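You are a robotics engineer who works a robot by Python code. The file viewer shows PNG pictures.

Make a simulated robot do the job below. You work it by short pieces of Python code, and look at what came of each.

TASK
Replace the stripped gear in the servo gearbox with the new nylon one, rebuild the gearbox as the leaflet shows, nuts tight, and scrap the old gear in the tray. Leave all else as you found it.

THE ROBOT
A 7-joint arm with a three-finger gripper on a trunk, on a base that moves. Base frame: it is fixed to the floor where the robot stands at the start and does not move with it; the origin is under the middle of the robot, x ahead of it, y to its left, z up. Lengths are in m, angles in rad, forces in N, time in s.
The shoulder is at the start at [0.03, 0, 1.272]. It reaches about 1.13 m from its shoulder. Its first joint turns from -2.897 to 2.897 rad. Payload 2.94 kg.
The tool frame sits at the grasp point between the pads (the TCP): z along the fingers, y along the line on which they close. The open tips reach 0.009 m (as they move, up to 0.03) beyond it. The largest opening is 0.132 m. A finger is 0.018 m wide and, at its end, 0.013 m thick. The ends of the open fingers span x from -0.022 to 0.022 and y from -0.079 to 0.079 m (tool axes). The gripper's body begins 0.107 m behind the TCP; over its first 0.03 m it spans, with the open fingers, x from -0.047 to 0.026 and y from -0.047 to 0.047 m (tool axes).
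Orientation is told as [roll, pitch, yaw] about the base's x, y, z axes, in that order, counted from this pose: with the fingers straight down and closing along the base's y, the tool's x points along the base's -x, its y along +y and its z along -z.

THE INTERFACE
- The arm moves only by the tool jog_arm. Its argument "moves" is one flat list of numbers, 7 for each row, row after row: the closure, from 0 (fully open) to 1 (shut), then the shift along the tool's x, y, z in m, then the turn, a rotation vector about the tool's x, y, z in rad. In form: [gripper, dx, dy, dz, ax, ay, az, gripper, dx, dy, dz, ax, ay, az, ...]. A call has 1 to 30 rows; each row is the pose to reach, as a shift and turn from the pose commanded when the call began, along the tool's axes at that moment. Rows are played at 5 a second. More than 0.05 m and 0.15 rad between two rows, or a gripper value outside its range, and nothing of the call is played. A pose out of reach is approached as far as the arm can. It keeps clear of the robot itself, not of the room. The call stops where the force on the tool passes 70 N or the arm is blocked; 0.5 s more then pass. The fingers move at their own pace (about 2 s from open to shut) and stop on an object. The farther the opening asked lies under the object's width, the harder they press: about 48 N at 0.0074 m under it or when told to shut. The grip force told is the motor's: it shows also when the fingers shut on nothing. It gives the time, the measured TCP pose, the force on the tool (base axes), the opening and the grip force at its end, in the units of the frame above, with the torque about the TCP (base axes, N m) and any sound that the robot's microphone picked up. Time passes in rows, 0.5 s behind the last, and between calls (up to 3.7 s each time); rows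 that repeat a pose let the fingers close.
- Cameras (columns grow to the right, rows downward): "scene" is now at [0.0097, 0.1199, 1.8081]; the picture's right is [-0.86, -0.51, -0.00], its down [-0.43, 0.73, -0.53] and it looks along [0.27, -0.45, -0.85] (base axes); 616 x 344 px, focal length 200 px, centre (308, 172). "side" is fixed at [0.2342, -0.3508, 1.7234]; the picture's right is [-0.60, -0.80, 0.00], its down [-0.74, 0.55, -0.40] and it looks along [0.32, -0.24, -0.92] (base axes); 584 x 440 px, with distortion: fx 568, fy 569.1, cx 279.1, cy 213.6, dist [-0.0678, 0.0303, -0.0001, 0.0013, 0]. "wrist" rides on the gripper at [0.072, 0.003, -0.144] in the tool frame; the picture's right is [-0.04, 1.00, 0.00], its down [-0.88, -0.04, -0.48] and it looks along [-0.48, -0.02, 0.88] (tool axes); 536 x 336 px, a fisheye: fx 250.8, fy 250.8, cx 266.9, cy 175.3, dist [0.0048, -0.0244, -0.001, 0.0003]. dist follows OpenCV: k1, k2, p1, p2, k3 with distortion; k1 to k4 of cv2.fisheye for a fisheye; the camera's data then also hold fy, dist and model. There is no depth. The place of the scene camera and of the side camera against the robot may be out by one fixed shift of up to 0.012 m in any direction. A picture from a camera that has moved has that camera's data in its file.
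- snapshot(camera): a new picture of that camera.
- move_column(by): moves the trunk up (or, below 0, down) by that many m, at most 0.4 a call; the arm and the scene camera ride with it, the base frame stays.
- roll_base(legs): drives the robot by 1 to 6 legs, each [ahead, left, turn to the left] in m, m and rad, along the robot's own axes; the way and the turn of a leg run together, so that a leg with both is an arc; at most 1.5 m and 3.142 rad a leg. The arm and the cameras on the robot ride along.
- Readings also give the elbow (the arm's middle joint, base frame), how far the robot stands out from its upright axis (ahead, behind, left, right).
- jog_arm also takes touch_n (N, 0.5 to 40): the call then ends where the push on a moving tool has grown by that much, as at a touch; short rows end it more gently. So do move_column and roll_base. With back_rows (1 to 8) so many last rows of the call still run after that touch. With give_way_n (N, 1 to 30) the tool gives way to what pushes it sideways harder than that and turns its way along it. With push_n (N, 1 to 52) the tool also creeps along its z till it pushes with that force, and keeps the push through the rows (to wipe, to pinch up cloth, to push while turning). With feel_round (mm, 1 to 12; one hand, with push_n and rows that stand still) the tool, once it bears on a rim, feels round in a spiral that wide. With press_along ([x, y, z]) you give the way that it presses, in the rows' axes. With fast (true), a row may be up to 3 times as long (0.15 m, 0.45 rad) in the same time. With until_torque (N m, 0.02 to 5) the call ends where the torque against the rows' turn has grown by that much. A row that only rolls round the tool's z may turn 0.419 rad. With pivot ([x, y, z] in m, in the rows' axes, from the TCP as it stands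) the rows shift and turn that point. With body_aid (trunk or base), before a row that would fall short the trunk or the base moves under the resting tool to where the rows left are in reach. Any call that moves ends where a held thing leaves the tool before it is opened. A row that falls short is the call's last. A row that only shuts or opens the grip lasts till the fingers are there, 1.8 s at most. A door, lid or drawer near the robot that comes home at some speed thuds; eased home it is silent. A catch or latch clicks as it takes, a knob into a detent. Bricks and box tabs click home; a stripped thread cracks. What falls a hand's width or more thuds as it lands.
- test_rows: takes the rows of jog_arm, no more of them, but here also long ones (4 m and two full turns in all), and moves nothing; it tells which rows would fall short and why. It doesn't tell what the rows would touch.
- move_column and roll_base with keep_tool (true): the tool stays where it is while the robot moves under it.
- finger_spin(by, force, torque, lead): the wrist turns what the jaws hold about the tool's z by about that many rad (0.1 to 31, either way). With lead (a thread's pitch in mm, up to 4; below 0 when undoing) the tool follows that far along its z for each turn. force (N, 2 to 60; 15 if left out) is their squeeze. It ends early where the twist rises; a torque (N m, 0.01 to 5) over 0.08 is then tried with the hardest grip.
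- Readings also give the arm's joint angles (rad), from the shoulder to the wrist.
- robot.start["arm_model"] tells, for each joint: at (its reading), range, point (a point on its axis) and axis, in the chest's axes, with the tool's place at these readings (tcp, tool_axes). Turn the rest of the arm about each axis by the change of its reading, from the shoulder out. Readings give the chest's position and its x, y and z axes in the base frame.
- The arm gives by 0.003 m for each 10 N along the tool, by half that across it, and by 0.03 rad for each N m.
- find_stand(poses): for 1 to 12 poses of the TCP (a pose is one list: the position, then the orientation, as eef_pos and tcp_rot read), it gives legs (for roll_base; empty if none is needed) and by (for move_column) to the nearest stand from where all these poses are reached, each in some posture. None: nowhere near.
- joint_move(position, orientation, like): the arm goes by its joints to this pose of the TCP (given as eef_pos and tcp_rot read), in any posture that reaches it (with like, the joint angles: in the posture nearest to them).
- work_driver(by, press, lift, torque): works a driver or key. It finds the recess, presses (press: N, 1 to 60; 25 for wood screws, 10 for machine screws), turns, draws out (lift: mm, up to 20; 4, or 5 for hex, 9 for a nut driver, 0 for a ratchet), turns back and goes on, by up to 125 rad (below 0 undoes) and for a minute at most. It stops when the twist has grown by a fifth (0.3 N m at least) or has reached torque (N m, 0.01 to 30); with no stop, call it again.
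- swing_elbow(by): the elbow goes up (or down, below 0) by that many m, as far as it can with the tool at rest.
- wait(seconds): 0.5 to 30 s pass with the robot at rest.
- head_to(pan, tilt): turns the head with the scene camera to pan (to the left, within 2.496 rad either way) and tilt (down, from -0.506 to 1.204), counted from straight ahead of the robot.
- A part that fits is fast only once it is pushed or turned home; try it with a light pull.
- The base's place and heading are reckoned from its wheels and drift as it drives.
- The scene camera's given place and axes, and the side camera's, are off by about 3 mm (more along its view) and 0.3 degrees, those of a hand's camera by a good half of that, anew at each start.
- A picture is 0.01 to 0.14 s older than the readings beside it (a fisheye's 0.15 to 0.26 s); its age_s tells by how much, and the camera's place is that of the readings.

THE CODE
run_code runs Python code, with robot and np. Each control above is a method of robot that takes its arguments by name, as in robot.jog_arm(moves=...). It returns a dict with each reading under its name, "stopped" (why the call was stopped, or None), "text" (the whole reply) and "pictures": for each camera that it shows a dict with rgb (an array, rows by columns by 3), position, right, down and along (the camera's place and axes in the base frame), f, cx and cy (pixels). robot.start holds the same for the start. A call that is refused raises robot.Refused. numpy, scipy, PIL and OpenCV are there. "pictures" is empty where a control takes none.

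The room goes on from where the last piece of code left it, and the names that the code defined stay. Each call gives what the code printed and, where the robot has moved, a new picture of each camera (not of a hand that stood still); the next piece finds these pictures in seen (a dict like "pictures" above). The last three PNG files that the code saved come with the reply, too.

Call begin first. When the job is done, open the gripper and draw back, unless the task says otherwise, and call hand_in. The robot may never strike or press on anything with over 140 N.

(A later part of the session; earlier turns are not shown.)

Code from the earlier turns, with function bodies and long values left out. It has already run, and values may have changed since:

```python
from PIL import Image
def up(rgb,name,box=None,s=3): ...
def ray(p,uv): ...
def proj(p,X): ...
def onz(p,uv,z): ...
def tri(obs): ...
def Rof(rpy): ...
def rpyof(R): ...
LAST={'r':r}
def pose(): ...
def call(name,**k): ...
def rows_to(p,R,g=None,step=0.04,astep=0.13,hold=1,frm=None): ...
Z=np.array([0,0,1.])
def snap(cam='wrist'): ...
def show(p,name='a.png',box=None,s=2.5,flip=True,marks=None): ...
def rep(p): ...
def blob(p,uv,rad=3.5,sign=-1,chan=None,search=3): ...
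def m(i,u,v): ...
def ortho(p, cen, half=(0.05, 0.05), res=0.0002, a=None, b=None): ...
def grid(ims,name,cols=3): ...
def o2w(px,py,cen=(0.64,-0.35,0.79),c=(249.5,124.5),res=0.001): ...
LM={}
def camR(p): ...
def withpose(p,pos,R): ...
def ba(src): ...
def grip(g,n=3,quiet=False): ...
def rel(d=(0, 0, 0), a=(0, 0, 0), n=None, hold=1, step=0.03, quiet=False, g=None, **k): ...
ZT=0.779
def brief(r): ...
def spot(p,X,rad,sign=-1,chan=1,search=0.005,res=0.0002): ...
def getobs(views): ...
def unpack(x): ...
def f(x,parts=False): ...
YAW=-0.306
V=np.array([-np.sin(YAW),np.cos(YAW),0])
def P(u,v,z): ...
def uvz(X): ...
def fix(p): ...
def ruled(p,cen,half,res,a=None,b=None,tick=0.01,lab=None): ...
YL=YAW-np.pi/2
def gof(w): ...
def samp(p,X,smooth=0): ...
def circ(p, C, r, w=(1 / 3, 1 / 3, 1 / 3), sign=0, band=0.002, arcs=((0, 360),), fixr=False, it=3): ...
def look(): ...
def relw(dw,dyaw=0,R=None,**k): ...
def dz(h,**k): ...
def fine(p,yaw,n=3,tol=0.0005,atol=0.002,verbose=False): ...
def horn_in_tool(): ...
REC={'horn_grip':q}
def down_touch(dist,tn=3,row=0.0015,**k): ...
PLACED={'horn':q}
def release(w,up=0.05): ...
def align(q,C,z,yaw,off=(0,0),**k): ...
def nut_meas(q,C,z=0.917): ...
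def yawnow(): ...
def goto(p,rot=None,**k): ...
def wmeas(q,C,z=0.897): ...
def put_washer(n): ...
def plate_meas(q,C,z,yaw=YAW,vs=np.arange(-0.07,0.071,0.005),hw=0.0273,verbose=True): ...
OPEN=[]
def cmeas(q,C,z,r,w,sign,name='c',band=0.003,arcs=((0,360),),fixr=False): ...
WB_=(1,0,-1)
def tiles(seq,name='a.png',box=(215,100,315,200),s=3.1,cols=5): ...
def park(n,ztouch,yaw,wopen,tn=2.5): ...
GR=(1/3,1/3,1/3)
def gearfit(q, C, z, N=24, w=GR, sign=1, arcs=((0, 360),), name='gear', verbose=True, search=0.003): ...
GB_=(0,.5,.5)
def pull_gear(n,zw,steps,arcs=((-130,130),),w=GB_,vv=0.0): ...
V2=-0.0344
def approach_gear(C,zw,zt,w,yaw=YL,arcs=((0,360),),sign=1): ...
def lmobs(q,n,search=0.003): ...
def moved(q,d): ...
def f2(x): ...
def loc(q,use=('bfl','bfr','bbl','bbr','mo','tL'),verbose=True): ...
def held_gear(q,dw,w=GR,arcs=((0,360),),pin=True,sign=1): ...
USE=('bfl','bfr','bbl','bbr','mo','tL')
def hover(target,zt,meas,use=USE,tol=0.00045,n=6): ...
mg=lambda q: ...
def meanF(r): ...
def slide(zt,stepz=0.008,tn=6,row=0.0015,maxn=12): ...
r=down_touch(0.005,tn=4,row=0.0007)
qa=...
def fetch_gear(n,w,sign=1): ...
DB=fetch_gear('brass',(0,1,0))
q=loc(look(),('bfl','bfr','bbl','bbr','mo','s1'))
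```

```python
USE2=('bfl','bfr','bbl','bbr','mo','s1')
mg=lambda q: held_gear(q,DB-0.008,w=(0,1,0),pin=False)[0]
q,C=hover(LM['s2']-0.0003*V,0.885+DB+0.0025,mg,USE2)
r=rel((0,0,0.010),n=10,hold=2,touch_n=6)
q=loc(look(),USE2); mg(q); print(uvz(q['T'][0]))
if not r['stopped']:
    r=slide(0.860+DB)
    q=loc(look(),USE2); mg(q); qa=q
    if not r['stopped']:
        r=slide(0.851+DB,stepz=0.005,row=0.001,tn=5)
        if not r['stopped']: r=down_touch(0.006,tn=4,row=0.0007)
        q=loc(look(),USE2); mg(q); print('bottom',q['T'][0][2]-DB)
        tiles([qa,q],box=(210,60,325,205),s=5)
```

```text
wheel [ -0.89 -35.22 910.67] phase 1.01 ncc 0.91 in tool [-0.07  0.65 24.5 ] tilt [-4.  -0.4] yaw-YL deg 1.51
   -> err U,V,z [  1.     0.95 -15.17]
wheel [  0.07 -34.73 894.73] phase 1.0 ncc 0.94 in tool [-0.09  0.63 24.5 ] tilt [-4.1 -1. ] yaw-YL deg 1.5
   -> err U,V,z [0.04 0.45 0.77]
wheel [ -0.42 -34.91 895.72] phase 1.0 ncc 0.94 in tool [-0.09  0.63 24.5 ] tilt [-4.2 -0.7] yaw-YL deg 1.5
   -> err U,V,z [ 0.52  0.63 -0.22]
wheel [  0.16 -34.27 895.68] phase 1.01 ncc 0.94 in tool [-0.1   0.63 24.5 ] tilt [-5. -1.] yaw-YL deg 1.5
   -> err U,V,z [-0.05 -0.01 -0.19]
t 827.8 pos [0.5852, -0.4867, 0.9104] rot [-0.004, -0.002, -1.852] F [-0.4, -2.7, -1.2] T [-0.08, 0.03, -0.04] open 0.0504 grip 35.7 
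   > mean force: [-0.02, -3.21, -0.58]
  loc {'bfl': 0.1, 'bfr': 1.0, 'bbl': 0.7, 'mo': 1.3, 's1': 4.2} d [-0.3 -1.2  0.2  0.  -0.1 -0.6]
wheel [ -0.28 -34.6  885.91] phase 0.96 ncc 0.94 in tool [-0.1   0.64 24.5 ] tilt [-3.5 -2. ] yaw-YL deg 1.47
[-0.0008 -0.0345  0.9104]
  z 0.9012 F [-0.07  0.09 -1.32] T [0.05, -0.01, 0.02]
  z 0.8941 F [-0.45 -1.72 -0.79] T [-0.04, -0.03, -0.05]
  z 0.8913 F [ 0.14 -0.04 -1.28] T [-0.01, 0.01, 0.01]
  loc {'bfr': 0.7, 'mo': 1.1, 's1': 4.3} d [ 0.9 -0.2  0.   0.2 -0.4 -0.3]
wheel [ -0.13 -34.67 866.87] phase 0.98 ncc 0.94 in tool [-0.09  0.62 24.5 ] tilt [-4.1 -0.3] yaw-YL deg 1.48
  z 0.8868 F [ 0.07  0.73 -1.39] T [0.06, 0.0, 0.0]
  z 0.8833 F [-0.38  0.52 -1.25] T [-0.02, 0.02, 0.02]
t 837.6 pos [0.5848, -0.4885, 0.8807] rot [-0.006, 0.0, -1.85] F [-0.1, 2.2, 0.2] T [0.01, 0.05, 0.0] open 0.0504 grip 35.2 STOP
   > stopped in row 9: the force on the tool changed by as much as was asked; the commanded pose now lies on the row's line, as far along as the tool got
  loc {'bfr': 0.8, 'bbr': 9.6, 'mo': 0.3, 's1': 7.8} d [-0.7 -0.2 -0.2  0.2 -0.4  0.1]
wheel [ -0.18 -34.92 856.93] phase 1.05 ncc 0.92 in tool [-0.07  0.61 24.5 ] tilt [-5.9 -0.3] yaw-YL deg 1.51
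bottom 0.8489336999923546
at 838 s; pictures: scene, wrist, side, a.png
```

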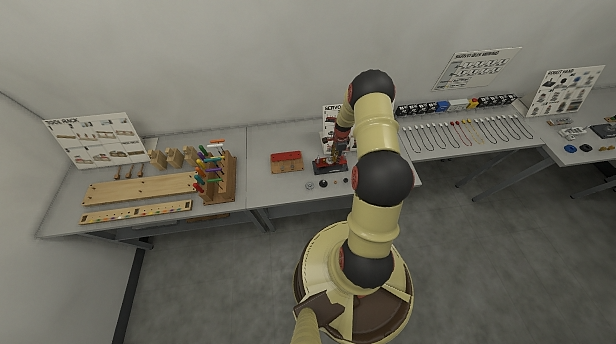

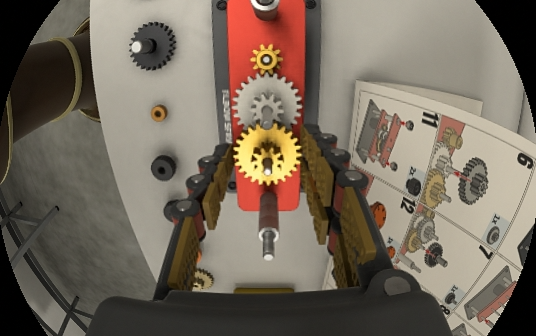

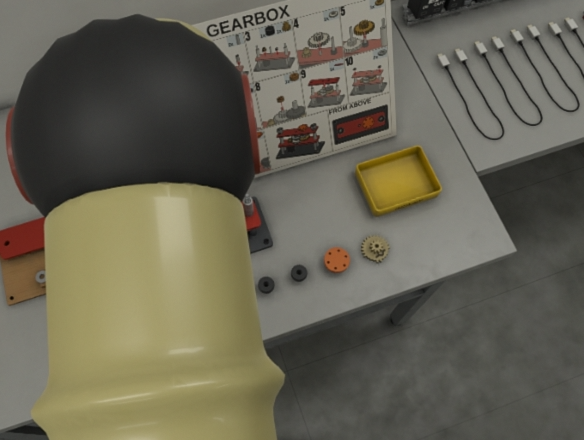

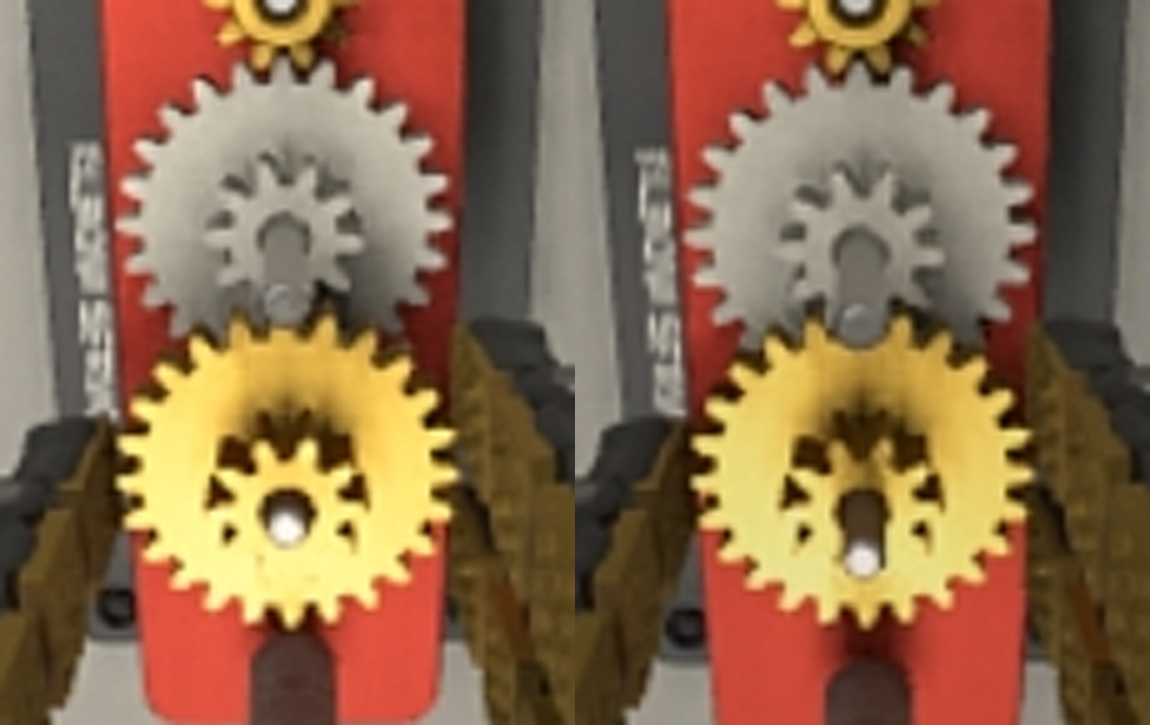

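```python
qa,qb=release(0.064,0.055)
qb=loc(qb,USE2+('s2',)); C,phB=gearfit(qb,P(0,V2,0),0.857,w=(0,1,0)); gearfit(qb,P(0,0,0),0.847,arcs=((-110,110),),name='nylon')
REC['brass_in']=(q,qa,qb)
Image.fromarray(ruled(qb,P(0,-0.01,0.857),(0.06,0.035),0.00012)).save('a.png')
DS=fetch_gear('steel',GB_); print(DS)
YS=YL-np.radians(phB*10/24)
goto(P(0,0,0.975),YS,quiet=True,step=0.03)
goto(P(0,0,0.942),YS,hold=3,step=0.01)
q=loc(look(),USE)
C,ph=held_gear(q,DS-0.008,w=GB_)
```

```text
loc {'bfl': 0.9, 'bfr': 0.1, 'bbl': 1.0, 'bbr': 0.7, 'mo': 0.4, 's1': 6.0, 's2': 1.4} d [ 0.2 -0.8 -0.6 -0.2  0.3  0.3]
gear [ -0.33 -34.82 857.  ] phase 1.01 ncc 0.93 in tool [ 0.66  0.36 78.26] tilt [-6.2  0.4] yaw-YL deg 1.45
nylon [ -0.21  -0.39 847.  ] phase -0.11 ncc 0.92 in tool [35.07  1.41 88.27] tilt [-6.2  0.4] yaw-YL deg 1.45
gear [-113.49  135.87  787.  ] phase 0.09 ncc 0.91 in tool [-0.33  2.22 63.67] tilt [4.8 0.9] yaw-YL deg -0.01
gear [-115.17  136.17  787.  ] phase 0.06 ncc 0.91 in tool [-0.54  0.23 38.24] tilt [-6.3  2. ] yaw-YL deg -0.06
t 849.8 pos [0.5265, -0.2916, 0.8107] rot [-0.007, 0.002, -1.878] F [0.0, 0.4, 0.4] T [0.02, 0.02, -0.02] open 0.0663 grip 0.0 
   > mean force: [0.0, 0.05, -0.06]
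gear [-115.25  136.81  787.  ] phase -0.02 ncc 0.9 in tool [ 1.2   0.15 23.28] tilt [-6.8  2.6] yaw-YL deg -0.13
[-0.1152  0.1356  0.8103]
gear [-115.48  136.67  787.  ] phase 0.02 ncc 0.9 in tool [-0.31  0.32 24.05] tilt [-6.3  1.7] yaw-YL deg -0.12
[-0.1157  0.1369  0.8111]
t 854.3 pos [0.5267, -0.2897, 0.8105] rot [0.0, -0.003, -1.879] F [0.0, 0.6, -0.2] T [-0.01, 0.01, 0.0] open 0.0502 grip 35.2 
   > mean force: [0.05, -0.04, 0.16]
gear [-114.56  136.51  787.  ] phase -0.07 ncc 0.9 in tool [-0.14  0.66 23.15] tilt [ 0.  -2.4] yaw-YL deg -0.12
grip z [np.float64(0.8110558044565891), np.float64(0.8115167000447139), np.float64(0.8103116107305877), np.float64(0.810149493684877)]
0.031758402229191796
t 861.1 pos [0.5961, -0.4573, 0.9412] rot [0.007, 0.003, -1.887] F [-0.4, 1.1, -0.6] T [0.02, -0.03, -0.02] open 0.0502 grip 35.0 
   > mean force: [0.0, -0.06, -1.39]
  loc {'bfl': 0.4, 'bfr': 0.9, 'bbl': 0.4, 'bbr': 0.5, 'mo': 0.4, 'tL': 0.4} d [-0.1  0.4 -0.1  0.   0.  -0.2]
wheel [  1.56  -1.28 917.64] phase -0.64 ncc 0.92 in tool [-0.42  0.62 23.76] tilt [5.8 3.3] yaw-YL deg -0.61
pinion [  1.37  -1.59 929.14] phase 17.19 ncc 0.53 in tool [-0.69  0.5  12.26] tilt [5.8 3.3] yaw-YL deg -0.61
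at 861 s; pictures: scene, wrist, side, a.png
```

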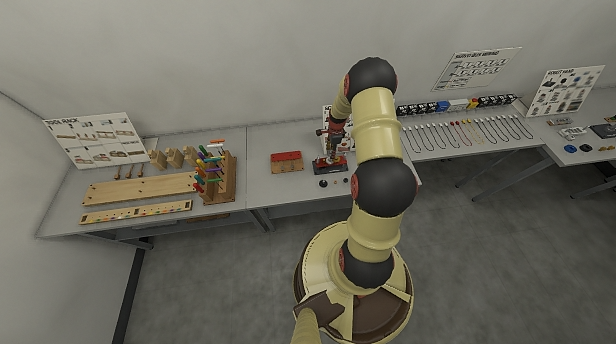

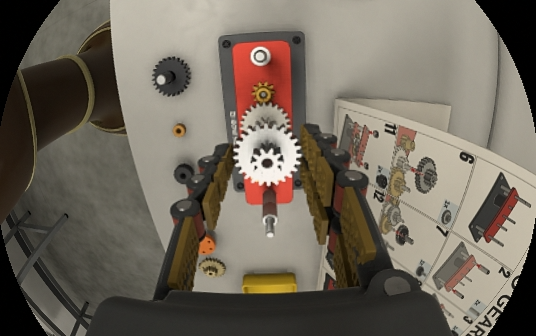

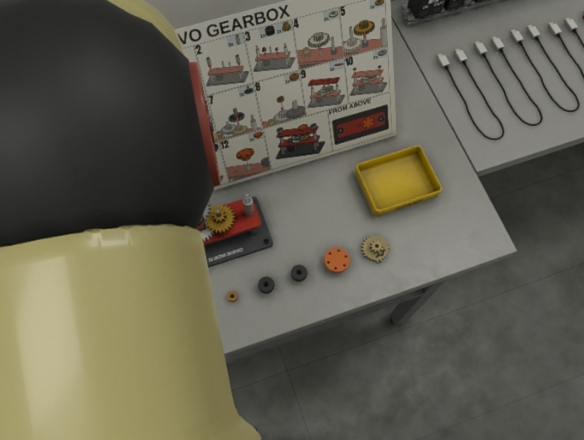

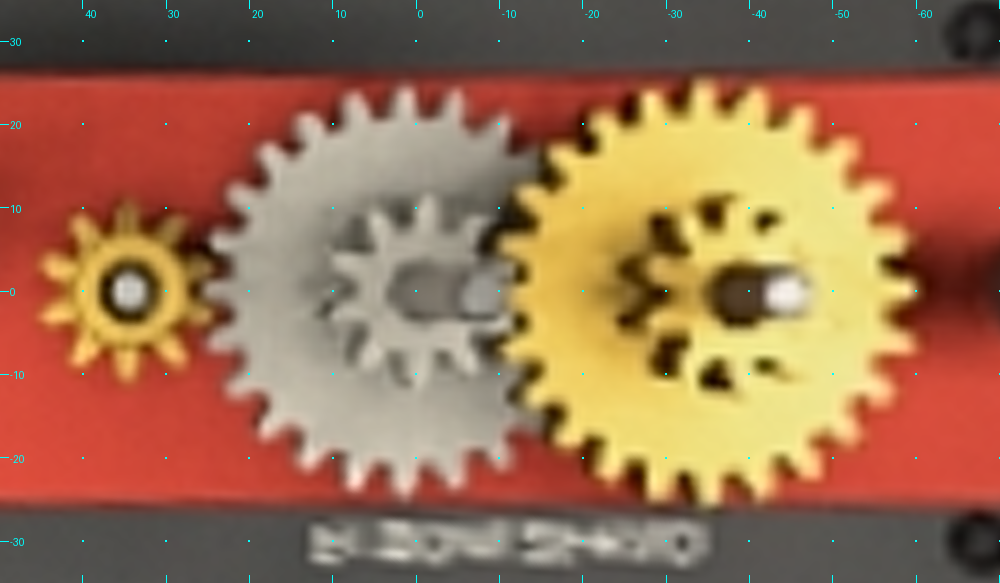

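```python
mg=lambda q: held_gear(q,DS-0.008,w=GB_,pin=False)[0]
q,C=hover(LM['s1']-0.0004*V,0.8954+DS+0.002,mg,USE)
r=rel((0,0,0.010),n=10,hold=2,touch_n=6)
q=loc(look(),USE); mg(q); print(uvz(q['T'][0]))
if not r['stopped']:
    r=slide(0.870+DS)
    q=loc(look(),USE); mg(q); qa=q
    if not r['stopped']:
        r=slide(0.861+DS,stepz=0.005,row=0.001,tn=5)
        if not r['stopped']: r=down_touch(0.006,tn=4,row=0.0007)
        q=loc(look(),USE); mg(q); print('bottom',q['T'][0][2]-DS)
        tiles([qa,q,REC['steel_grip']],box=(210,80,325,225),s=4)
```

```text
wheel [  1.57  -1.29 917.65] phase -0.64 ncc 0.92 in tool [-0.42  0.62 23.76] tilt [5.8 3.2] yaw-YL deg -0.61
   -> err U,V,z [ -1.49   1.11 -12.25]
wheel [  0.31  -0.03 905.18] phase -0.72 ncc 0.81 in tool [-0.48  0.58 23.76] tilt [5.9 2.6] yaw-YL deg -0.65
   -> err U,V,z [-0.23 -0.15  0.22]
t 865.1 pos [0.5943, -0.4551, 0.9188] rot [0.004, 0.004, -1.89] F [-0.2, -0.6, -1.9] T [-0.03, 0.04, -0.03] open 0.0502 grip 35.8 
   > mean force: [-0.05, -0.13, -1.54]
  loc {'bfl': 0.6, 'bfr': 0.4, 'bbl': 0.2, 'bbr': 2.2, 'mo': 0.4, 'tL': 1.2} d [ 0.2 -0.4 -0.2 -0.2 -0.4  0.3]
wheel [  0.18  -0.55 894.7 ] phase -0.77 ncc 0.79 in tool [-0.46  0.58 23.76] tilt [4.  3.4] yaw-YL deg -0.71
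[-0.0005 -0.0002  0.9185]
  z 0.9128 F [-1.67 -2.27 -0.44] T [-0.07, 0.05, 0.0]
  z 0.9035 F [-1.68 -2.29 -0.6 ] T [-0.07, 0.06, 0.01]
  z 0.9022 F [-1.17  0.36 -1.49] T [-0.03, 0.02, -0.01]
  loc {'bfl': 0.4, 'bfr': 0.4, 'bbl': 0.8, 'bbr': 0.7, 'mo': 0.7, 'tL': 1.4} d [-0.3 -0.2 -0.1 -0.2 -0.1  0.8]
wheel [  0.33  -0.53 878.1 ] phase -0.63 ncc 0.83 in tool [-0.44  0.61 23.76] tilt [4.2 3.8] yaw-YL deg -0.67
  z 0.8978 F [ 0.59  0.91 -1.26] T [0.05, 0.0, 0.02]
  z 0.8918 F [ 0.11  0.09 -1.14] T [0.02, 0.01, 0.02]
t 875.0 pos [0.5938, -0.4553, 0.8904] rot [0.004, 0.004, -1.888] F [0.3, 0.9, 0.5] T [0.01, 0.02, -0.04] open 0.0502 grip 35.6 STOP
   > stopped in row 8: the force on the tool changed by as much as was asked; the commanded pose now lies on the row's line, as far along as the tool got
  loc {'bfl': 0.3, 'bfr': 0.3, 'bbl': 0.5, 'bbr': 2.4, 'mo': 0.4, 'tL': 0.9} d [-0.1 -0.4 -0.3 -0.1 -0.4  0.6]
wheel [  0.32  -0.82 866.63] phase -0.61 ncc 0.86 in tool [-0.36  0.62 23.76] tilt [4.3 4.4] yaw-YL deg -0.61
bottom 0.8586288552221335
at 875 s; pictures: scene, wrist, side, a.png
```

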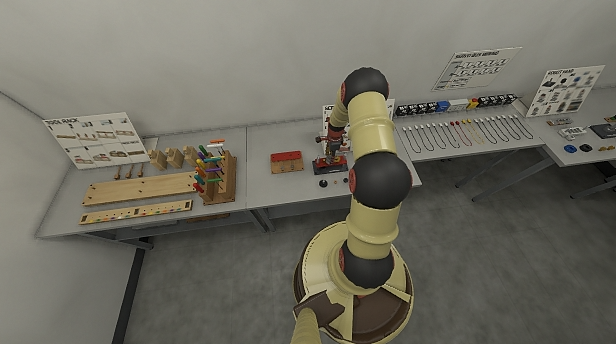

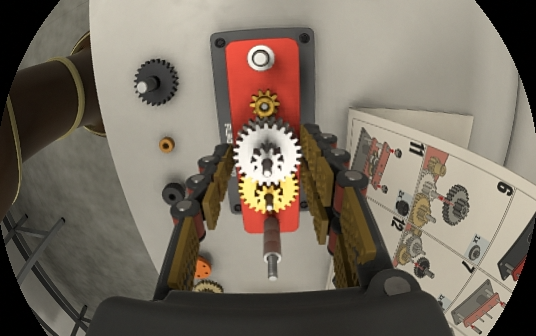

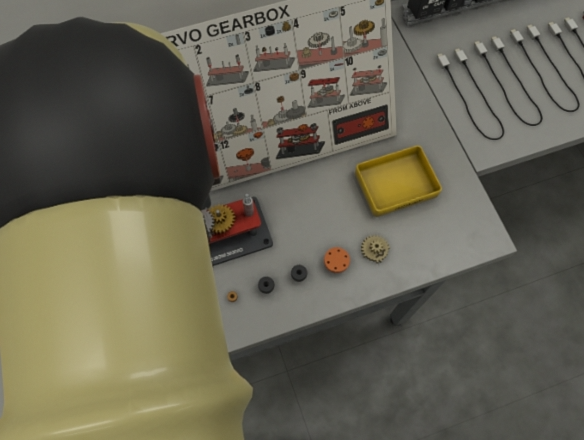

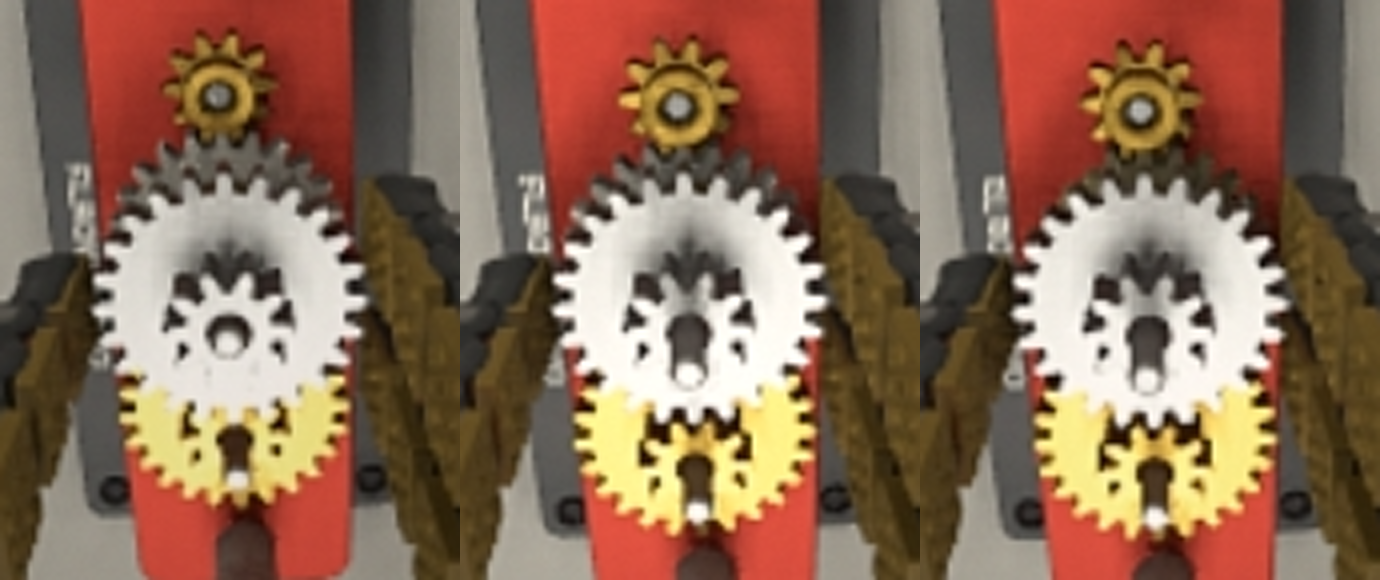

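```python
qa,qb=release(0.064,0.055)
qb=loc(qb,USE); C,phS=gearfit(qb,P(0,0,0),0.867,w=GB_,arcs=((-130,130),))
REC['steel_in']=(q,qa,qb)
def approach(C,zt,meas,yaw=YL,off=(0,0.0005),above=0.014,tn=3):
    q=look(); C=meas(q,C)
    align(q,C,zt+above,yaw,step=0.005,off=off,touch_n=4)
    q=look(); C=meas(q,C)
    t,Rt=q['T']; e=Rt.T@(np.array([C[0],C[1],zt])-t)-[off[0],off[1],0]
    r=rel(e*[0.6,0.6,1],step=0.003,hold=2,touch_n=tn)
    for i in range(4):
        q=look(); C=meas(q,C); print('  tcp',uvz(q['T'][0]))
        t,Rt=q['T']; e=Rt.T@(np.array([C[0],C[1],zt])-t)-[off[0],off[1],0]
        if np.abs(e).max()<0.0009 or r['stopped'] or i==3: break
        r=rel(e*0.6,hold=2,quiet=True)
    return r,q,C
C=PLACED['out']['T'][0]*[1,1,0]
goto(pose()[0]*[1,1,0]+0.975*Z,quiet=True)
goto(C+0.975*Z,YL,quiet=True,g=gof(0.066))
goto(C+0.86*Z,YL,quiet=True,hold=3)
mo_=lambda q,C: cmeas(q,C,0.8173,0.0052,GR,-1,'outshaft',band=0.004)
r,q,C=approach(C,0.8105,mo_)
gearfit(q,C,0.787,sign=-1)
assert not r['stopped']
zs=[q['T'][0][2]]
r=grip(gof(0.056),quiet=True); zs.append(look()['T'][0][2]); r=grip(gof(0.048),quiet=True); zs.append(look()['T'][0][2]); r=grip(gof(0.0435))
q=look(); zs.append(q['T'][0][2]); DO=np.mean(zs)-ZT; print(zs,DO)
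mo_(q,C); gearfit(q,C,0.787,sign=-1)
dz(0.02,n=4,quiet=True)
goto(pose()[0]*[1,1,0]+0.975*Z,quiet=True,step=0.03)
YO=YL-np.radians(phS*10/24)
goto(P(0,V2,0.975),YO,quiet=True,step=0.03)
goto(P(0,V2,0.935),YO,hold=3,step=0.01)
def mg(q):
    t,Rt=q['T']; C0=t+Rt@np.array([0,0.0005,DO-0.0383]); C=cmeas(q,C0,C0[2],0.0052,GR,-1,'outshaft',band=0.003)
    return C+Rt[:,2]*0.0383
q=loc(look(),USE2); print(uvz(mg(q)))
tiles([q,REC['out_seq'][-1]],box=(210,40,325,225),s=4)
```

```text
loc {'bfl': 0.6, 'bfr': 0.2, 'bbl': 0.3, 'bbr': 0.6, 'mo': 0.4, 'tL': 0.7} d [-0.4 -0.2  0.1 -0.5 -0.1  0.2]
gear [  0.05  -0.55 867.  ] phase -0.44 ncc 0.96 in tool [-0.38  1.07 78.23] tilt [3.1 5.5] yaw-YL deg -0.66
outshaft [-113.94   56.6   817.3 ] r 5.03 e 0.16 in tool [-0.43  1.43 43.24] tilt [0.3 1.7]
outshaft [-114.11   56.88  817.3 ] r 4.94 e 0.14 in tool [0.15 0.07 5.78] tilt [0.3 1.2]
t 885.8 pos [0.5032, -0.3672, 0.8111] rot [0.0, 0.002, -1.878] F [-0.4, 1.4, -0.4] T [0.02, 0.02, 0.02] open 0.0664 grip 0.1 
   > mean force: [0.08, 0.18, 0.14]
outshaft [-113.94   55.24  817.3 ] r 4.96 e 0.14 in tool [-0.86  0.32 -5.49] tilt [-0.6  1.4]
  tcp [-0.1143  0.0561  0.8118]
outshaft [-114.     55.28  817.3 ] r 5.01 e 0.11 in tool [ 0.32  0.23 -6.56] tilt [-0.9  1.1]
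  tcp [-0.1142  0.055   0.8107]
gear [-114.03   57.11  787.  ] phase 0.47 ncc 0.39 in tool [ 2.12  0.23 23.74] tilt [-0.9  1.1] yaw-YL deg -0.1
t 890.3 pos [0.5024, -0.3674, 0.8108] rot [-0.004, 0.0, -1.878] F [-1.3, 0.1, 2.5] T [-0.02, -0.02, -0.01] open 0.0503 grip 35.2 
   > mean force: [-0.33, -0.04, 1.7]
[np.float64(0.8107420506767734), np.float64(0.8111429904776025), np.float64(0.8114572517541301), np.float64(0.8115027768492972)] 0.0322112674394508
outshaft [-114.76   56.51  817.3 ] r 4.94 e 0.11 in tool [ 0.67  0.54 -5.8 ] tilt [-4.4  0.4]
gear [-114.77   58.53  787.  ] phase 0.51 ncc 0.26 in tool [ 2.68  0.66 24.5 ] tilt [-4.4  0.4] yaw-YL deg -0.05
t 896.5 pos [0.5865, -0.4882, 0.9356] rot [-0.001, -0.003, -1.87] F [0.3, -0.3, -0.9] T [-0.01, 0.0, 0.01] open 0.0503 grip 35.6 
   > mean force: [-0.05, 0.0, -1.42]
  loc {'bfl': 0.2, 'bbl': 0.4, 'mo': 1.2, 's1': 1.0} d [-0.3 -0.1  0.2  0.1 -0.1 -0.1]
outshaft [  0.65 -34.21 942.01] r 4.96 e 0.1 in tool [ 0.78  0.55 -6.09] tilt [-0.3 -3.4]
[ 0.0006 -0.0343  0.9037]
at 897 s; pictures: scene, wrist, side, a.png
```

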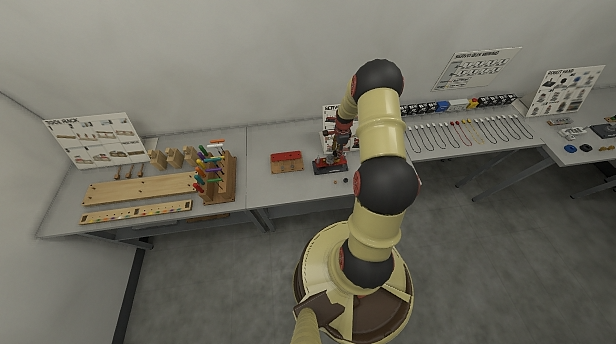

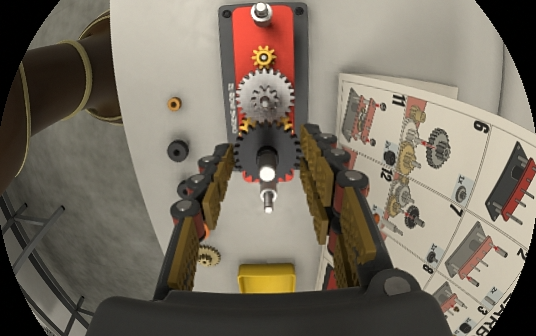

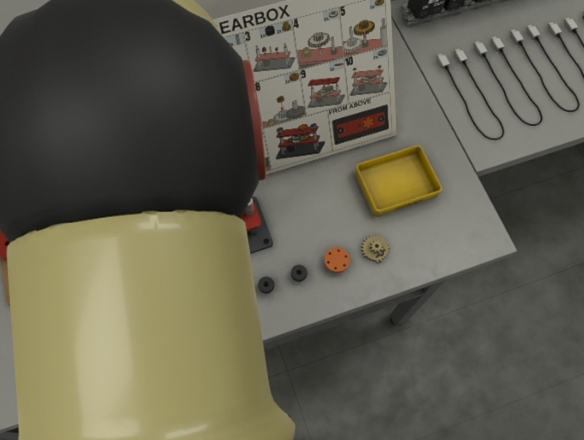

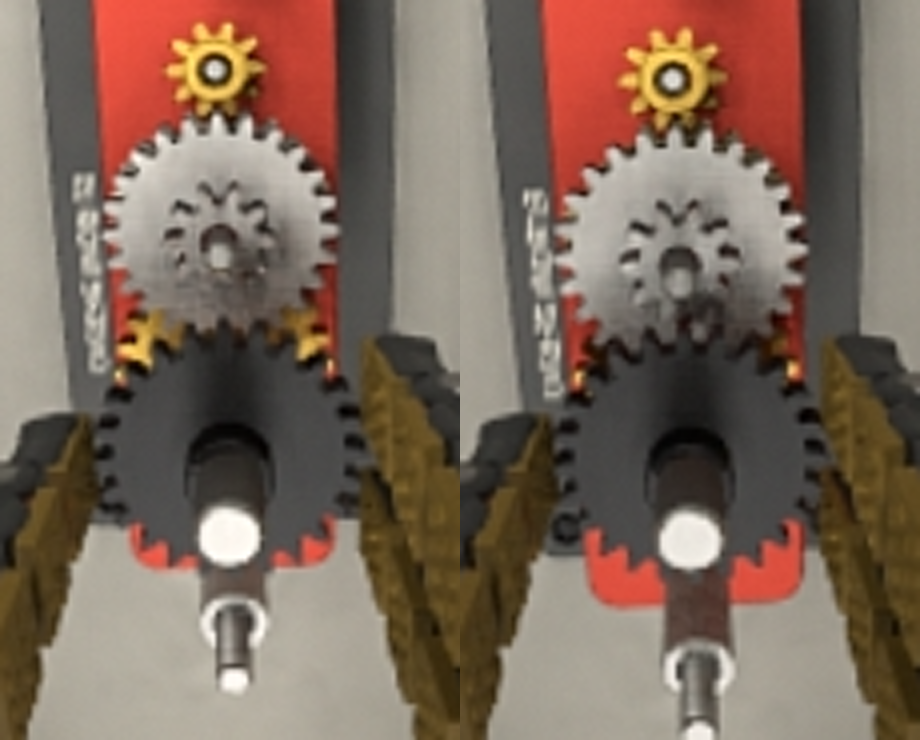

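```python
ref=[]
for x in REC['out_seq'][:4]:
    x=loc(x,('bfl','bfr','bbl','bbr','mo'),verbose=False); t,Rt=x['T']; C0=t+Rt@np.array([0,0.0005,0.032-0.0383]); ref.append(cmeas(x,C0,C0[2],0.0052,GR,-1,'ref'))
tgt=np.mean(ref,0); print(uvz(tgt))
tgt=0.5*(tgt+LM['s2'])
USE3=('bfl','bfr','bbl','bbr','mo')
q,C=hover(tgt,0.885+DO+0.0025,mg,USE3)
r=rel((0,0,0.007),n=7,hold=2,touch_n=6)
q=loc(look(),USE3); mg(q); qa=q; print('bottom',q['T'][0][2]-DO)
if not r['stopped']:
    r=slide(0.8705+DO,stepz=0.005,row=0.001,tn=5)
    if not r['stopped']: r=down_touch(0.006,tn=4,row=0.0007)
    q=loc(look(),USE3); mg(q); print('bottom',q['T'][0][2]-DO)
    tiles([qa,q,REC['out_grip']],box=(210,70,325,215),s=4)
```

```text
ref [  0.15 -34.11 906.89] r 4.96 e 0.11 in tool [ 0.06  0.62 -6.3 ] tilt [4.4 4.3]
ref [  0.09 -34.09 910.6 ] r 4.98 e 0.1 in tool [ 0.07  0.64 -6.3 ] tilt [4.6 2.9]
ref [  0.16 -34.02 915.3 ] r 4.97 e 0.09 in tool [ 0.07  0.64 -6.3 ] tilt [3.7 3.1]
ref [  0.2  -34.06 919.78] r 4.98 e 0.09 in tool [ 0.08  0.63 -6.3 ] tilt [4.1 3.7]
[ 0.0001 -0.0341  0.9131]
outshaft [  0.75 -34.07 941.7 ] r 4.96 e 0.1 in tool [ 0.77  0.55 -6.09] tilt [-0.5 -3.6]
   -> err U,V,z [ -0.6    0.19 -15.9 ]
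outshaft [  1.06 -34.34 924.85] r 4.95 e 0.1 in tool [ 0.76  0.56 -6.08] tilt [-0.   7.7]
   -> err U,V,z [-0.93  0.02  0.95]
outshaft [ -0.05 -34.47 925.25] r 4.95 e 0.11 in tool [ 0.76  0.55 -6.08] tilt [0.5 8.1]
   -> err U,V,z [0.16 0.13 0.55]
t 900.7 pos [0.5851, -0.4894, 0.9121] rot [-0.002, 0.005, -1.872] F [-1.3, -1.8, -1.0] T [-0.04, 0.06, -0.05] open 0.0503 grip 35.3 
   > mean force: [-1.22, -1.9, -1.12]
  loc {'bfl': 0.3, 'bfr': 0.7, 'bbl': 0.2, 'mo': 0.3} d [ 0.4  0.8 -0.3  0.2 -0.  -0.1]
outshaft [  0.21 -34.08 918.04] r 4.95 e 0.11 in tool [ 0.75  0.56 -6.09] tilt [-2.6  5. ]
bottom 0.8797367240595604
  z 0.907 F [ 0.18 -0.03 -1.54] T [0.05, -0.02, -0.01]
  z 0.9032 F [-0.39  0.68 -1.47] T [-0.02, 0.05, 0.0]
t 905.4 pos [0.5854, -0.488, 0.9012] rot [-0.004, 0.005, -1.872] F [-1.0, 1.3, 1.3] T [0.03, 0.0, -0.03] open 0.0503 grip 35.0 STOP
   > stopped in row 5: the force on the tool changed by as much as was asked; the commanded pose now lies on the row's line, as far along as the tool got
  loc {'bfl': 0.5, 'bfr': 0.4, 'bbl': 0.5, 'mo': 0.3} d [-0.6 -0.2  0.2  0.1  0.1 -0. ]
outshaft [ -0.13 -34.13 907.23] r 4.95 e 0.1 in tool [ 0.75  0.56 -6.09] tilt [-4.5  4.8]
bottom 0.8689306964894769
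at 905 s; pictures: scene, wrist, side, a.png
```

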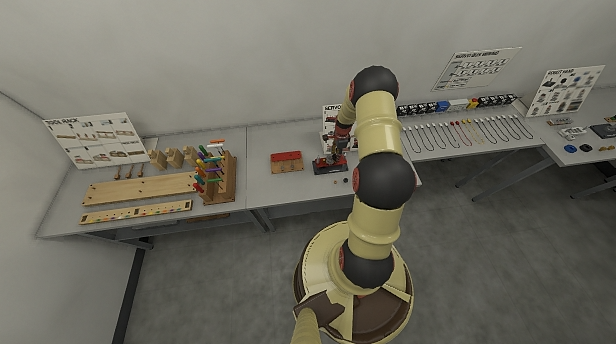

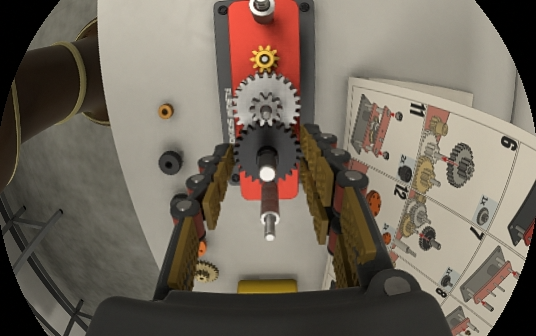

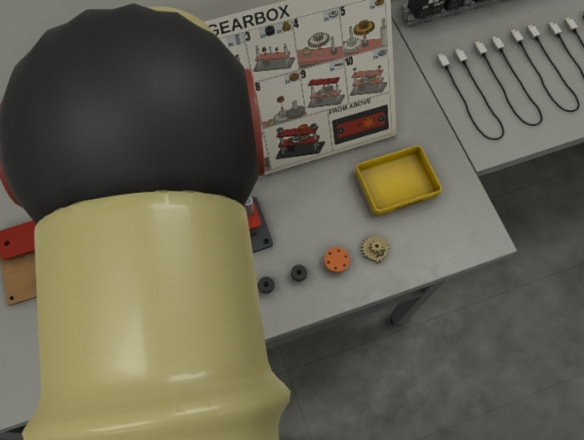

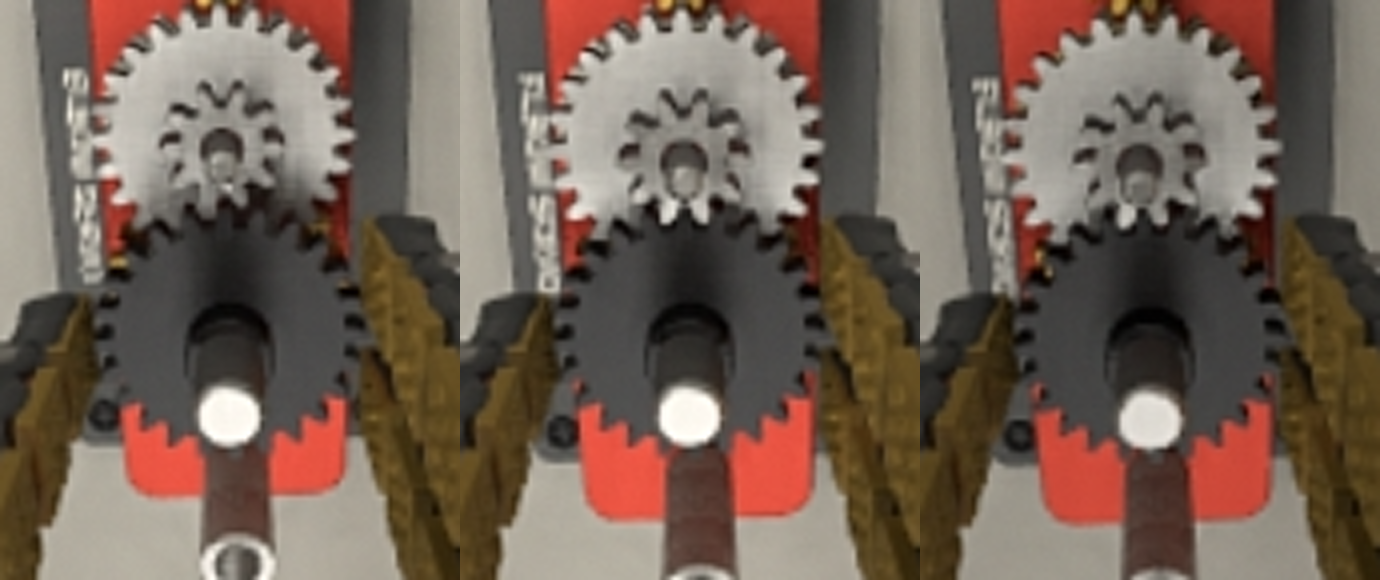

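```python
qa,qb=release(0.064,0.06); REC['out_in']=(q,qa,qb)
C=PLACED['bush']['T'][0]*[1,1,0]
goto(pose()[0]*[1,1,0]+0.975*Z,quiet=True)
goto(C+0.975*Z,YL,quiet=True,g=gof(0.030))
goto(C+0.85*Z,YL,quiet=True,hold=3)
mb=lambda q,C: cmeas(q,C,0.788,0.0084,WB_,-1,'bush',band=0.004)
r,q,C=approach(C,0.8106,mb,off=(0,0.0007))
assert not r['stopped']
zs=[q['T'][0][2]]
r=grip(gof(0.020),quiet=True); zs.append(look()['T'][0][2]); r=grip(gof(0.0105))
q=look(); zs.append(q['T'][0][2]); DU=np.mean(zs)-ZT; print(zs,DU); mb(q,C)
dz(0.02,n=4,quiet=True)
goto(pose()[0]*[1,1,0]+0.975*Z,quiet=True,step=0.03)
goto(P(0,0,0.975),YL,quiet=True,step=0.03)
goto(P(0,0,0.945),YL,hold=3,step=0.01)
def mg(q,D=None):
    t,Rt=q['T']; C0=t+Rt@np.array([0,0.0007,(D or DU)-0.009]); return cmeas(q,C0,C0[2],0.0084,WB_,-1,'bush',band=0.002)
q=loc(look(),USE); mg(q)
for x in REC['bush_seq'][:3]: mg(loc(x,USE,verbose=False),0.0316)
tiles([q,REC['bush_seq'][-1]],box=(210,70,325,215),s=4)
```

```text
bush [-114.68  -14.83  788.  ] r 8.28 e 0.05 in tool [ 2.06  2.06 62.91] tilt [-1.5 -1.8]
bush [-113.81  -15.47  788.  ] r 8.46 e 0.05 in tool [ 0.29  0.01 36.47] tilt [-2.6 -1.9]
t 916.1 pos [0.4824, -0.4356, 0.8107] rot [-0.003, -0.001, -1.87] F [0.0, 0.2, 0.6] T [0.01, -0.01, -0.01] open 0.0303 grip 0.1 
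   > mean force: [0.07, 0.07, -0.18]
bush [-114.42  -14.71  788.  ] r 8.32 e 0.05 in tool [ 0.67  0.26 22.18] tilt [-3.2 -2.2]
  tcp [-0.1146 -0.0153  0.8102]
t 918.9 pos [0.4813, -0.4361, 0.81] rot [0.002, -0.002, -1.873] F [0.5, 0.9, 1.8] T [0.04, 0.01, 0.0] open 0.0157 grip 21.8 
   > mean force: [0.11, 0.16, 0.63]
[np.float64(0.8101864988964831), np.float64(0.809507466710992), np.float64(0.8103444031756135)] 0.031012789594362822
bush [-114.74  -15.84  788.  ] r 8.12 e 0.15 in tool [ 0.12  0.79 22.34] tilt [ 0.9 -1.9]
t 925.1 pos [0.5948, -0.4567, 0.9454] rot [-0.001, -0.002, -1.878] F [0.2, -0.1, -0.6] T [0.0, -0.01, -0.03] open 0.0157 grip 21.5 
   > mean force: [0.21, -0.14, -0.6]
  loc {'bfl': 0.3, 'bbl': 1.0, 'mo': 0.2, 'tL': 0.9} d [ 0.2 -0.4  0.1 -0.2 -0.4 -0.1]
bush [  0.11  -1.38 923.29] r 8.29 e 0.1 in tool [ 0.14  0.82 22.01] tilt [-1.1 -1.6]
bush [ -0.34  -0.72 887.05] r 8.29 e 0.1 in tool [-0.09  0.79 22.6 ] tilt [3.1 1.8]
bush [ -0.29  -0.77 891.31] r 8.27 e 0.1 in tool [-0.07  0.78 22.6 ] tilt [2.1 2.1]
bush [ -0.21  -0.76 896.68] r 8.28 e 0.1 in tool [-0.02  0.84 22.6 ] tilt [3.4 3.2]
at 925 s; pictures: scene, wrist, side, a.png
```

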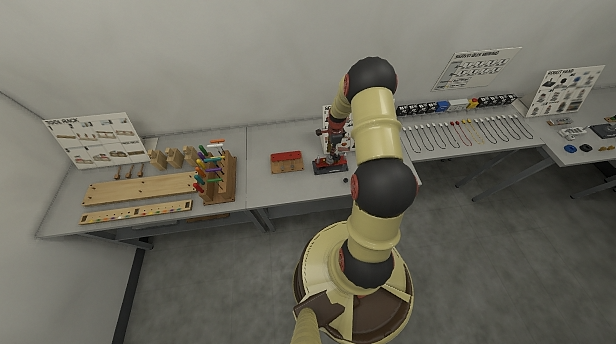

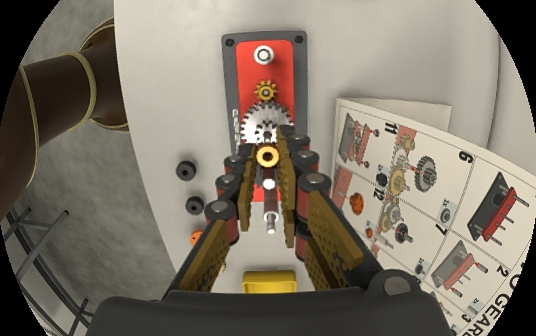

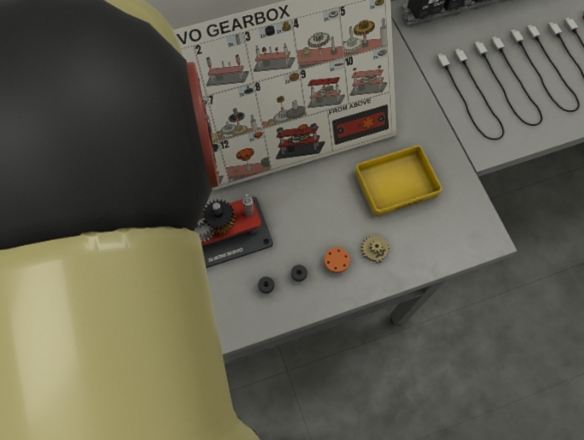

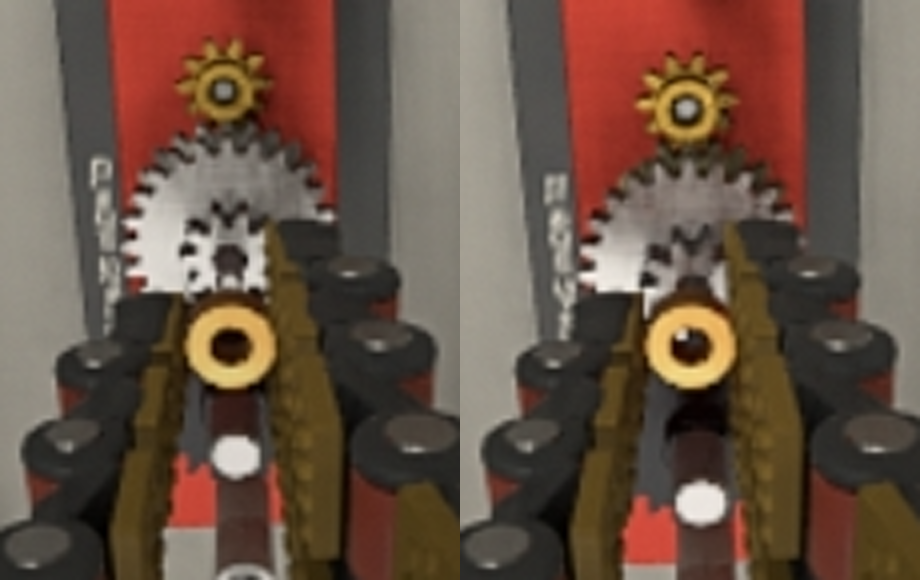

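```python
q,C=hover(P(0,-0.00035,0),0.8954+DU+0.002,mg,USE)
r=rel((0,0,0.009),n=9,hold=2,touch_n=5)
q=loc(look(),USE); mg(q); qa=q; print('bottom',q['T'][0][2]-DU)
if not r['stopped']:
    r=slide(0.8808+DU,stepz=0.005,row=0.001,tn=5)
    if not r['stopped']: r=down_touch(0.006,tn=3,row=0.0007)
    q=loc(look(),USE); mg(q); print('bottom',q['T'][0][2]-DU)
tiles([qa,q,REC['bush_grip']],box=(220,100,315,215),s=5)
```

```text
bush [  0.09  -1.34 923.3 ] r 8.28 e 0.11 in tool [ 0.18  0.8  22.01] tilt [-1.1 -1.6]
   -> err U,V,z [ -0.09   0.99 -16.9 ]
bush [  1.97  -0.39 905.74] r 8.25 e 0.1 in tool [ 0.25  0.85 22.01] tilt [-0.1 -2. ]
   -> err U,V,z [-1.97  0.04  0.66]
bush [  0.95  -0.7  906.06] r 8.26 e 0.12 in tool [ 0.29  0.82 22.01] tilt [-0.4 -2. ]
   -> err U,V,z [-0.95  0.35  0.34]
bush [  0.42   0.   906.54] r 8.26 e 0.1 in tool [ 0.26  0.82 22.01] tilt [-0.7 -2.3]
   -> err U,V,z [-0.42 -0.35 -0.14]
bush [ -0.14  -0.36 906.59] r 8.3 e 0.1 in tool [ 0.25  0.84 22.01] tilt [-0.8 -2.3]
   -> err U,V,z [ 0.14  0.01 -0.19]
t 931.5 pos [0.5941, -0.4552, 0.9199] rot [0.001, -0.002, -1.878] F [2.0, 0.7, 0.7] T [-0.05, -0.08, 0.0] open 0.0157 grip 21.8 
   > mean force: [1.86, -0.68, 0.76]
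  loc {'bfl': 0.7, 'bbl': 0.3, 'mo': 0.7, 'tL': 0.9} d [ 0.7  0.1 -0.3 -0.1 -0.4 -0.1]
bush [ -0.31  -0.12 898.09] r 8.26 e 0.1 in tool [ 0.22  0.83 22.01] tilt [ 1.5 -2. ]
bottom 0.8890864308023808
  z 0.9137 F [ 0.16 -0.28  0.17] T [0.02, -0.01, -0.02]
  z 0.9131 F [0.46 1.06 0.3 ] T [0.08, -0.04, 0.02]
  z 0.9111 F [-0.08 -0.11 -0.19] T [-0.01, -0.01, -0.01]
t 937.1 pos [0.5948, -0.4552, 0.9094] rot [-0.001, -0.002, -1.878] F [0.2, 0.8, 0.5] T [0.03, 0.0, -0.02] open 0.0157 grip 22.3 STOP
   > stopped in row 8: the force on the tool changed by as much as was asked; the commanded pose now lies on the row's line, as far along as the tool got
  loc {'bfl': 0.5, 'bbl': 0.2, 'mo': 0.4, 'tL': 0.6} d [-0.7 -0.5  0.1 -0.1 -0.2  0.1]
bush [ -0.18  -0.32 887.17] r 8.28 e 0.1 in tool [ 0.2   0.83 22.01] tilt [-0.8 -2.2]
bottom 0.8781680189376174
at 937 s; pictures: scene, wrist, side, a.png
```

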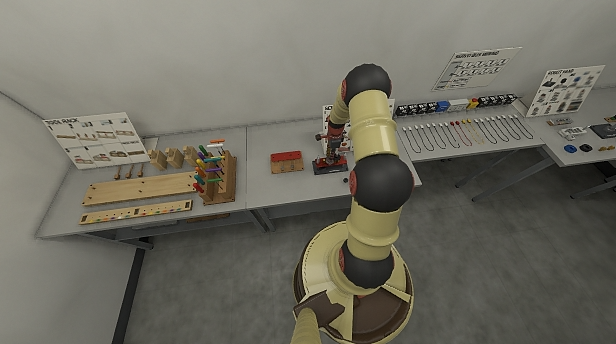

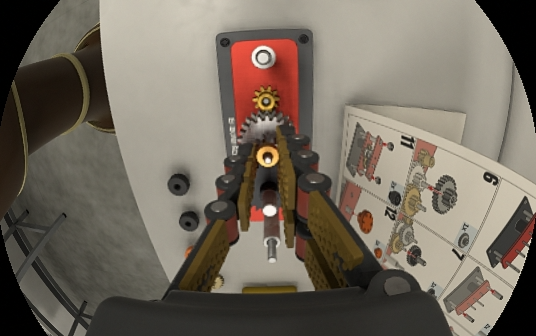

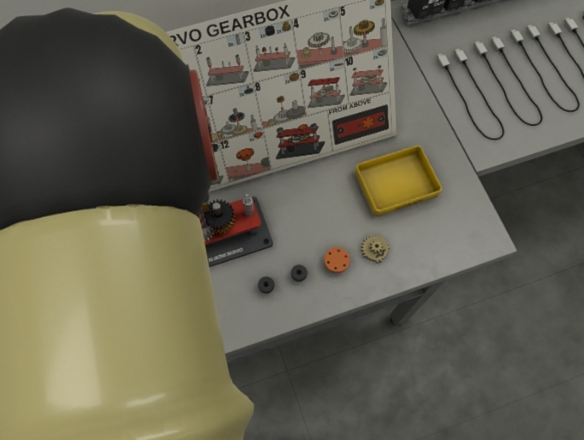

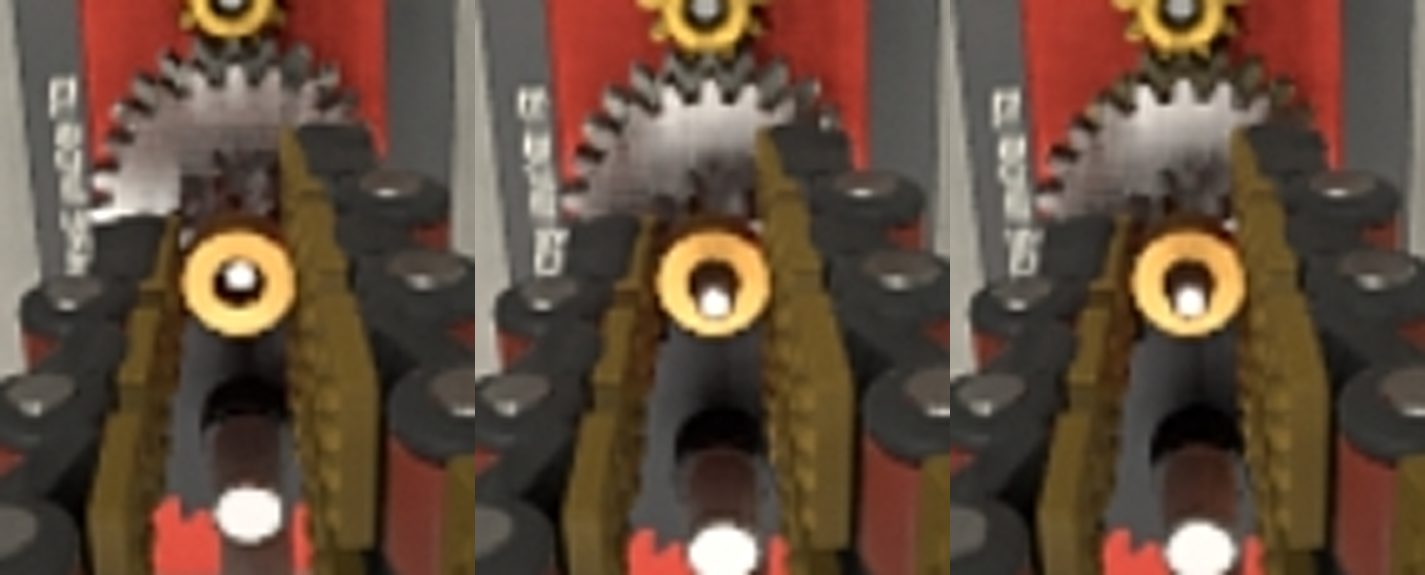

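```python
qa,qb=release(0.028,0.06); REC['bush_in']=(q,qa,qb)
goto(P(0,-0.015,0.97),YAW,g=gof(0.11),quiet=True); goto(P(0,-0.015,0.95),YAW,hold=4,quiet=True); q=look()
Image.fromarray(np.concatenate([ruled(loc(x,('bfl','bfr','s1','mo')),P(0,-0.008,0.877),(0.07,0.035),0.00014) for x in (q,OPEN[1])],0)).save('a.png')
goto(P(0,0,0.975),YAW,quiet=True)
C=PLACED['plate']['T'][0]*[1,1,0]
goto(C+0.975*Z,YL,quiet=True,g=gof(0.070))
goto(C+0.86*Z,YL,quiet=True,hold=3)
RED=(1,-.5,-.5)
def holes(q,z,C1,yaw=YAW,verbose=True):
    v=np.array([-np.sin(yaw),np.cos(yaw),0]); out=[]
    for dv,rr in [(0.0704,0.005),(0,0.0042),(-0.0342,0.007)]:
        c=np.array([C1[0],C1[1],z])+dv*v; c,r_,e_=circ(q,c,rr,RED,1,band=0.0025); out.append(c)
        if verbose: t,Rt=q['T']; print('   hole',(uvz(c)*1000).round(2),round(r_*1000,2),round(e_*1000,2),'tool',(Rt.T@(c-t)*1000).round(2))
    return out
x=REC['plate_seq'][-1]; t,Rt=x['T']; holes(x,t[2]-0.0195,t+Rt@[0.0073,0,0.02])
q=look(); Cp,yw=plate_meas(q,C,0.8025); holes(q,0.8025,Cp+0.0073*V,yw)
```

```text
loc {'bfl': 0.5, 'bfr': 1.0, 's1': 2.0, 'mo': 0.5} d [ 0.7  0.1 -0.   0.1  0.1 -0.1]
  loc {'bfl': 0.5, 'bfr': 0.7, 's1': 1.9, 'mo': 0.9} d [-0.2  0.3 -0.   0.1  0.3  0. ]
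   hole [ -0.95  68.67 920.59] 4.98 0.01 tool [77.37  0.31 19.71]
   hole [ -0.5   -1.88 920.59] 3.95 0.09 tool [ 6.82  0.08 19.52]
   hole [ -0.1  -36.24 920.59] 7.07 0.08 tool [-27.55   0.15  19.43]
plate u [ 99.5888 252.6741 802.5   ] yaw -0.30817611003770823 width 55.01266508365239 taper 0.0006670304880341169 in tool [-1.564  -0.6982 57.4682] rel yaw -0.0035458563359007655 tilt [-1.5586 -0.2198]
   hole [ 99.73 330.82 802.5 ] 4.81 0.01 tool [76.58 -0.45 57.45]
   hole [ 99.45 260.34 802.5 ] 3.79 0.07 tool [ 6.1  -0.82 57.47]
   hole [ 99.47 226.24 802.5 ] 6.81 0.09 tool [-27.99  -0.85  57.47]
at 951 s; pictures: scene, wrist, side, a.png
```

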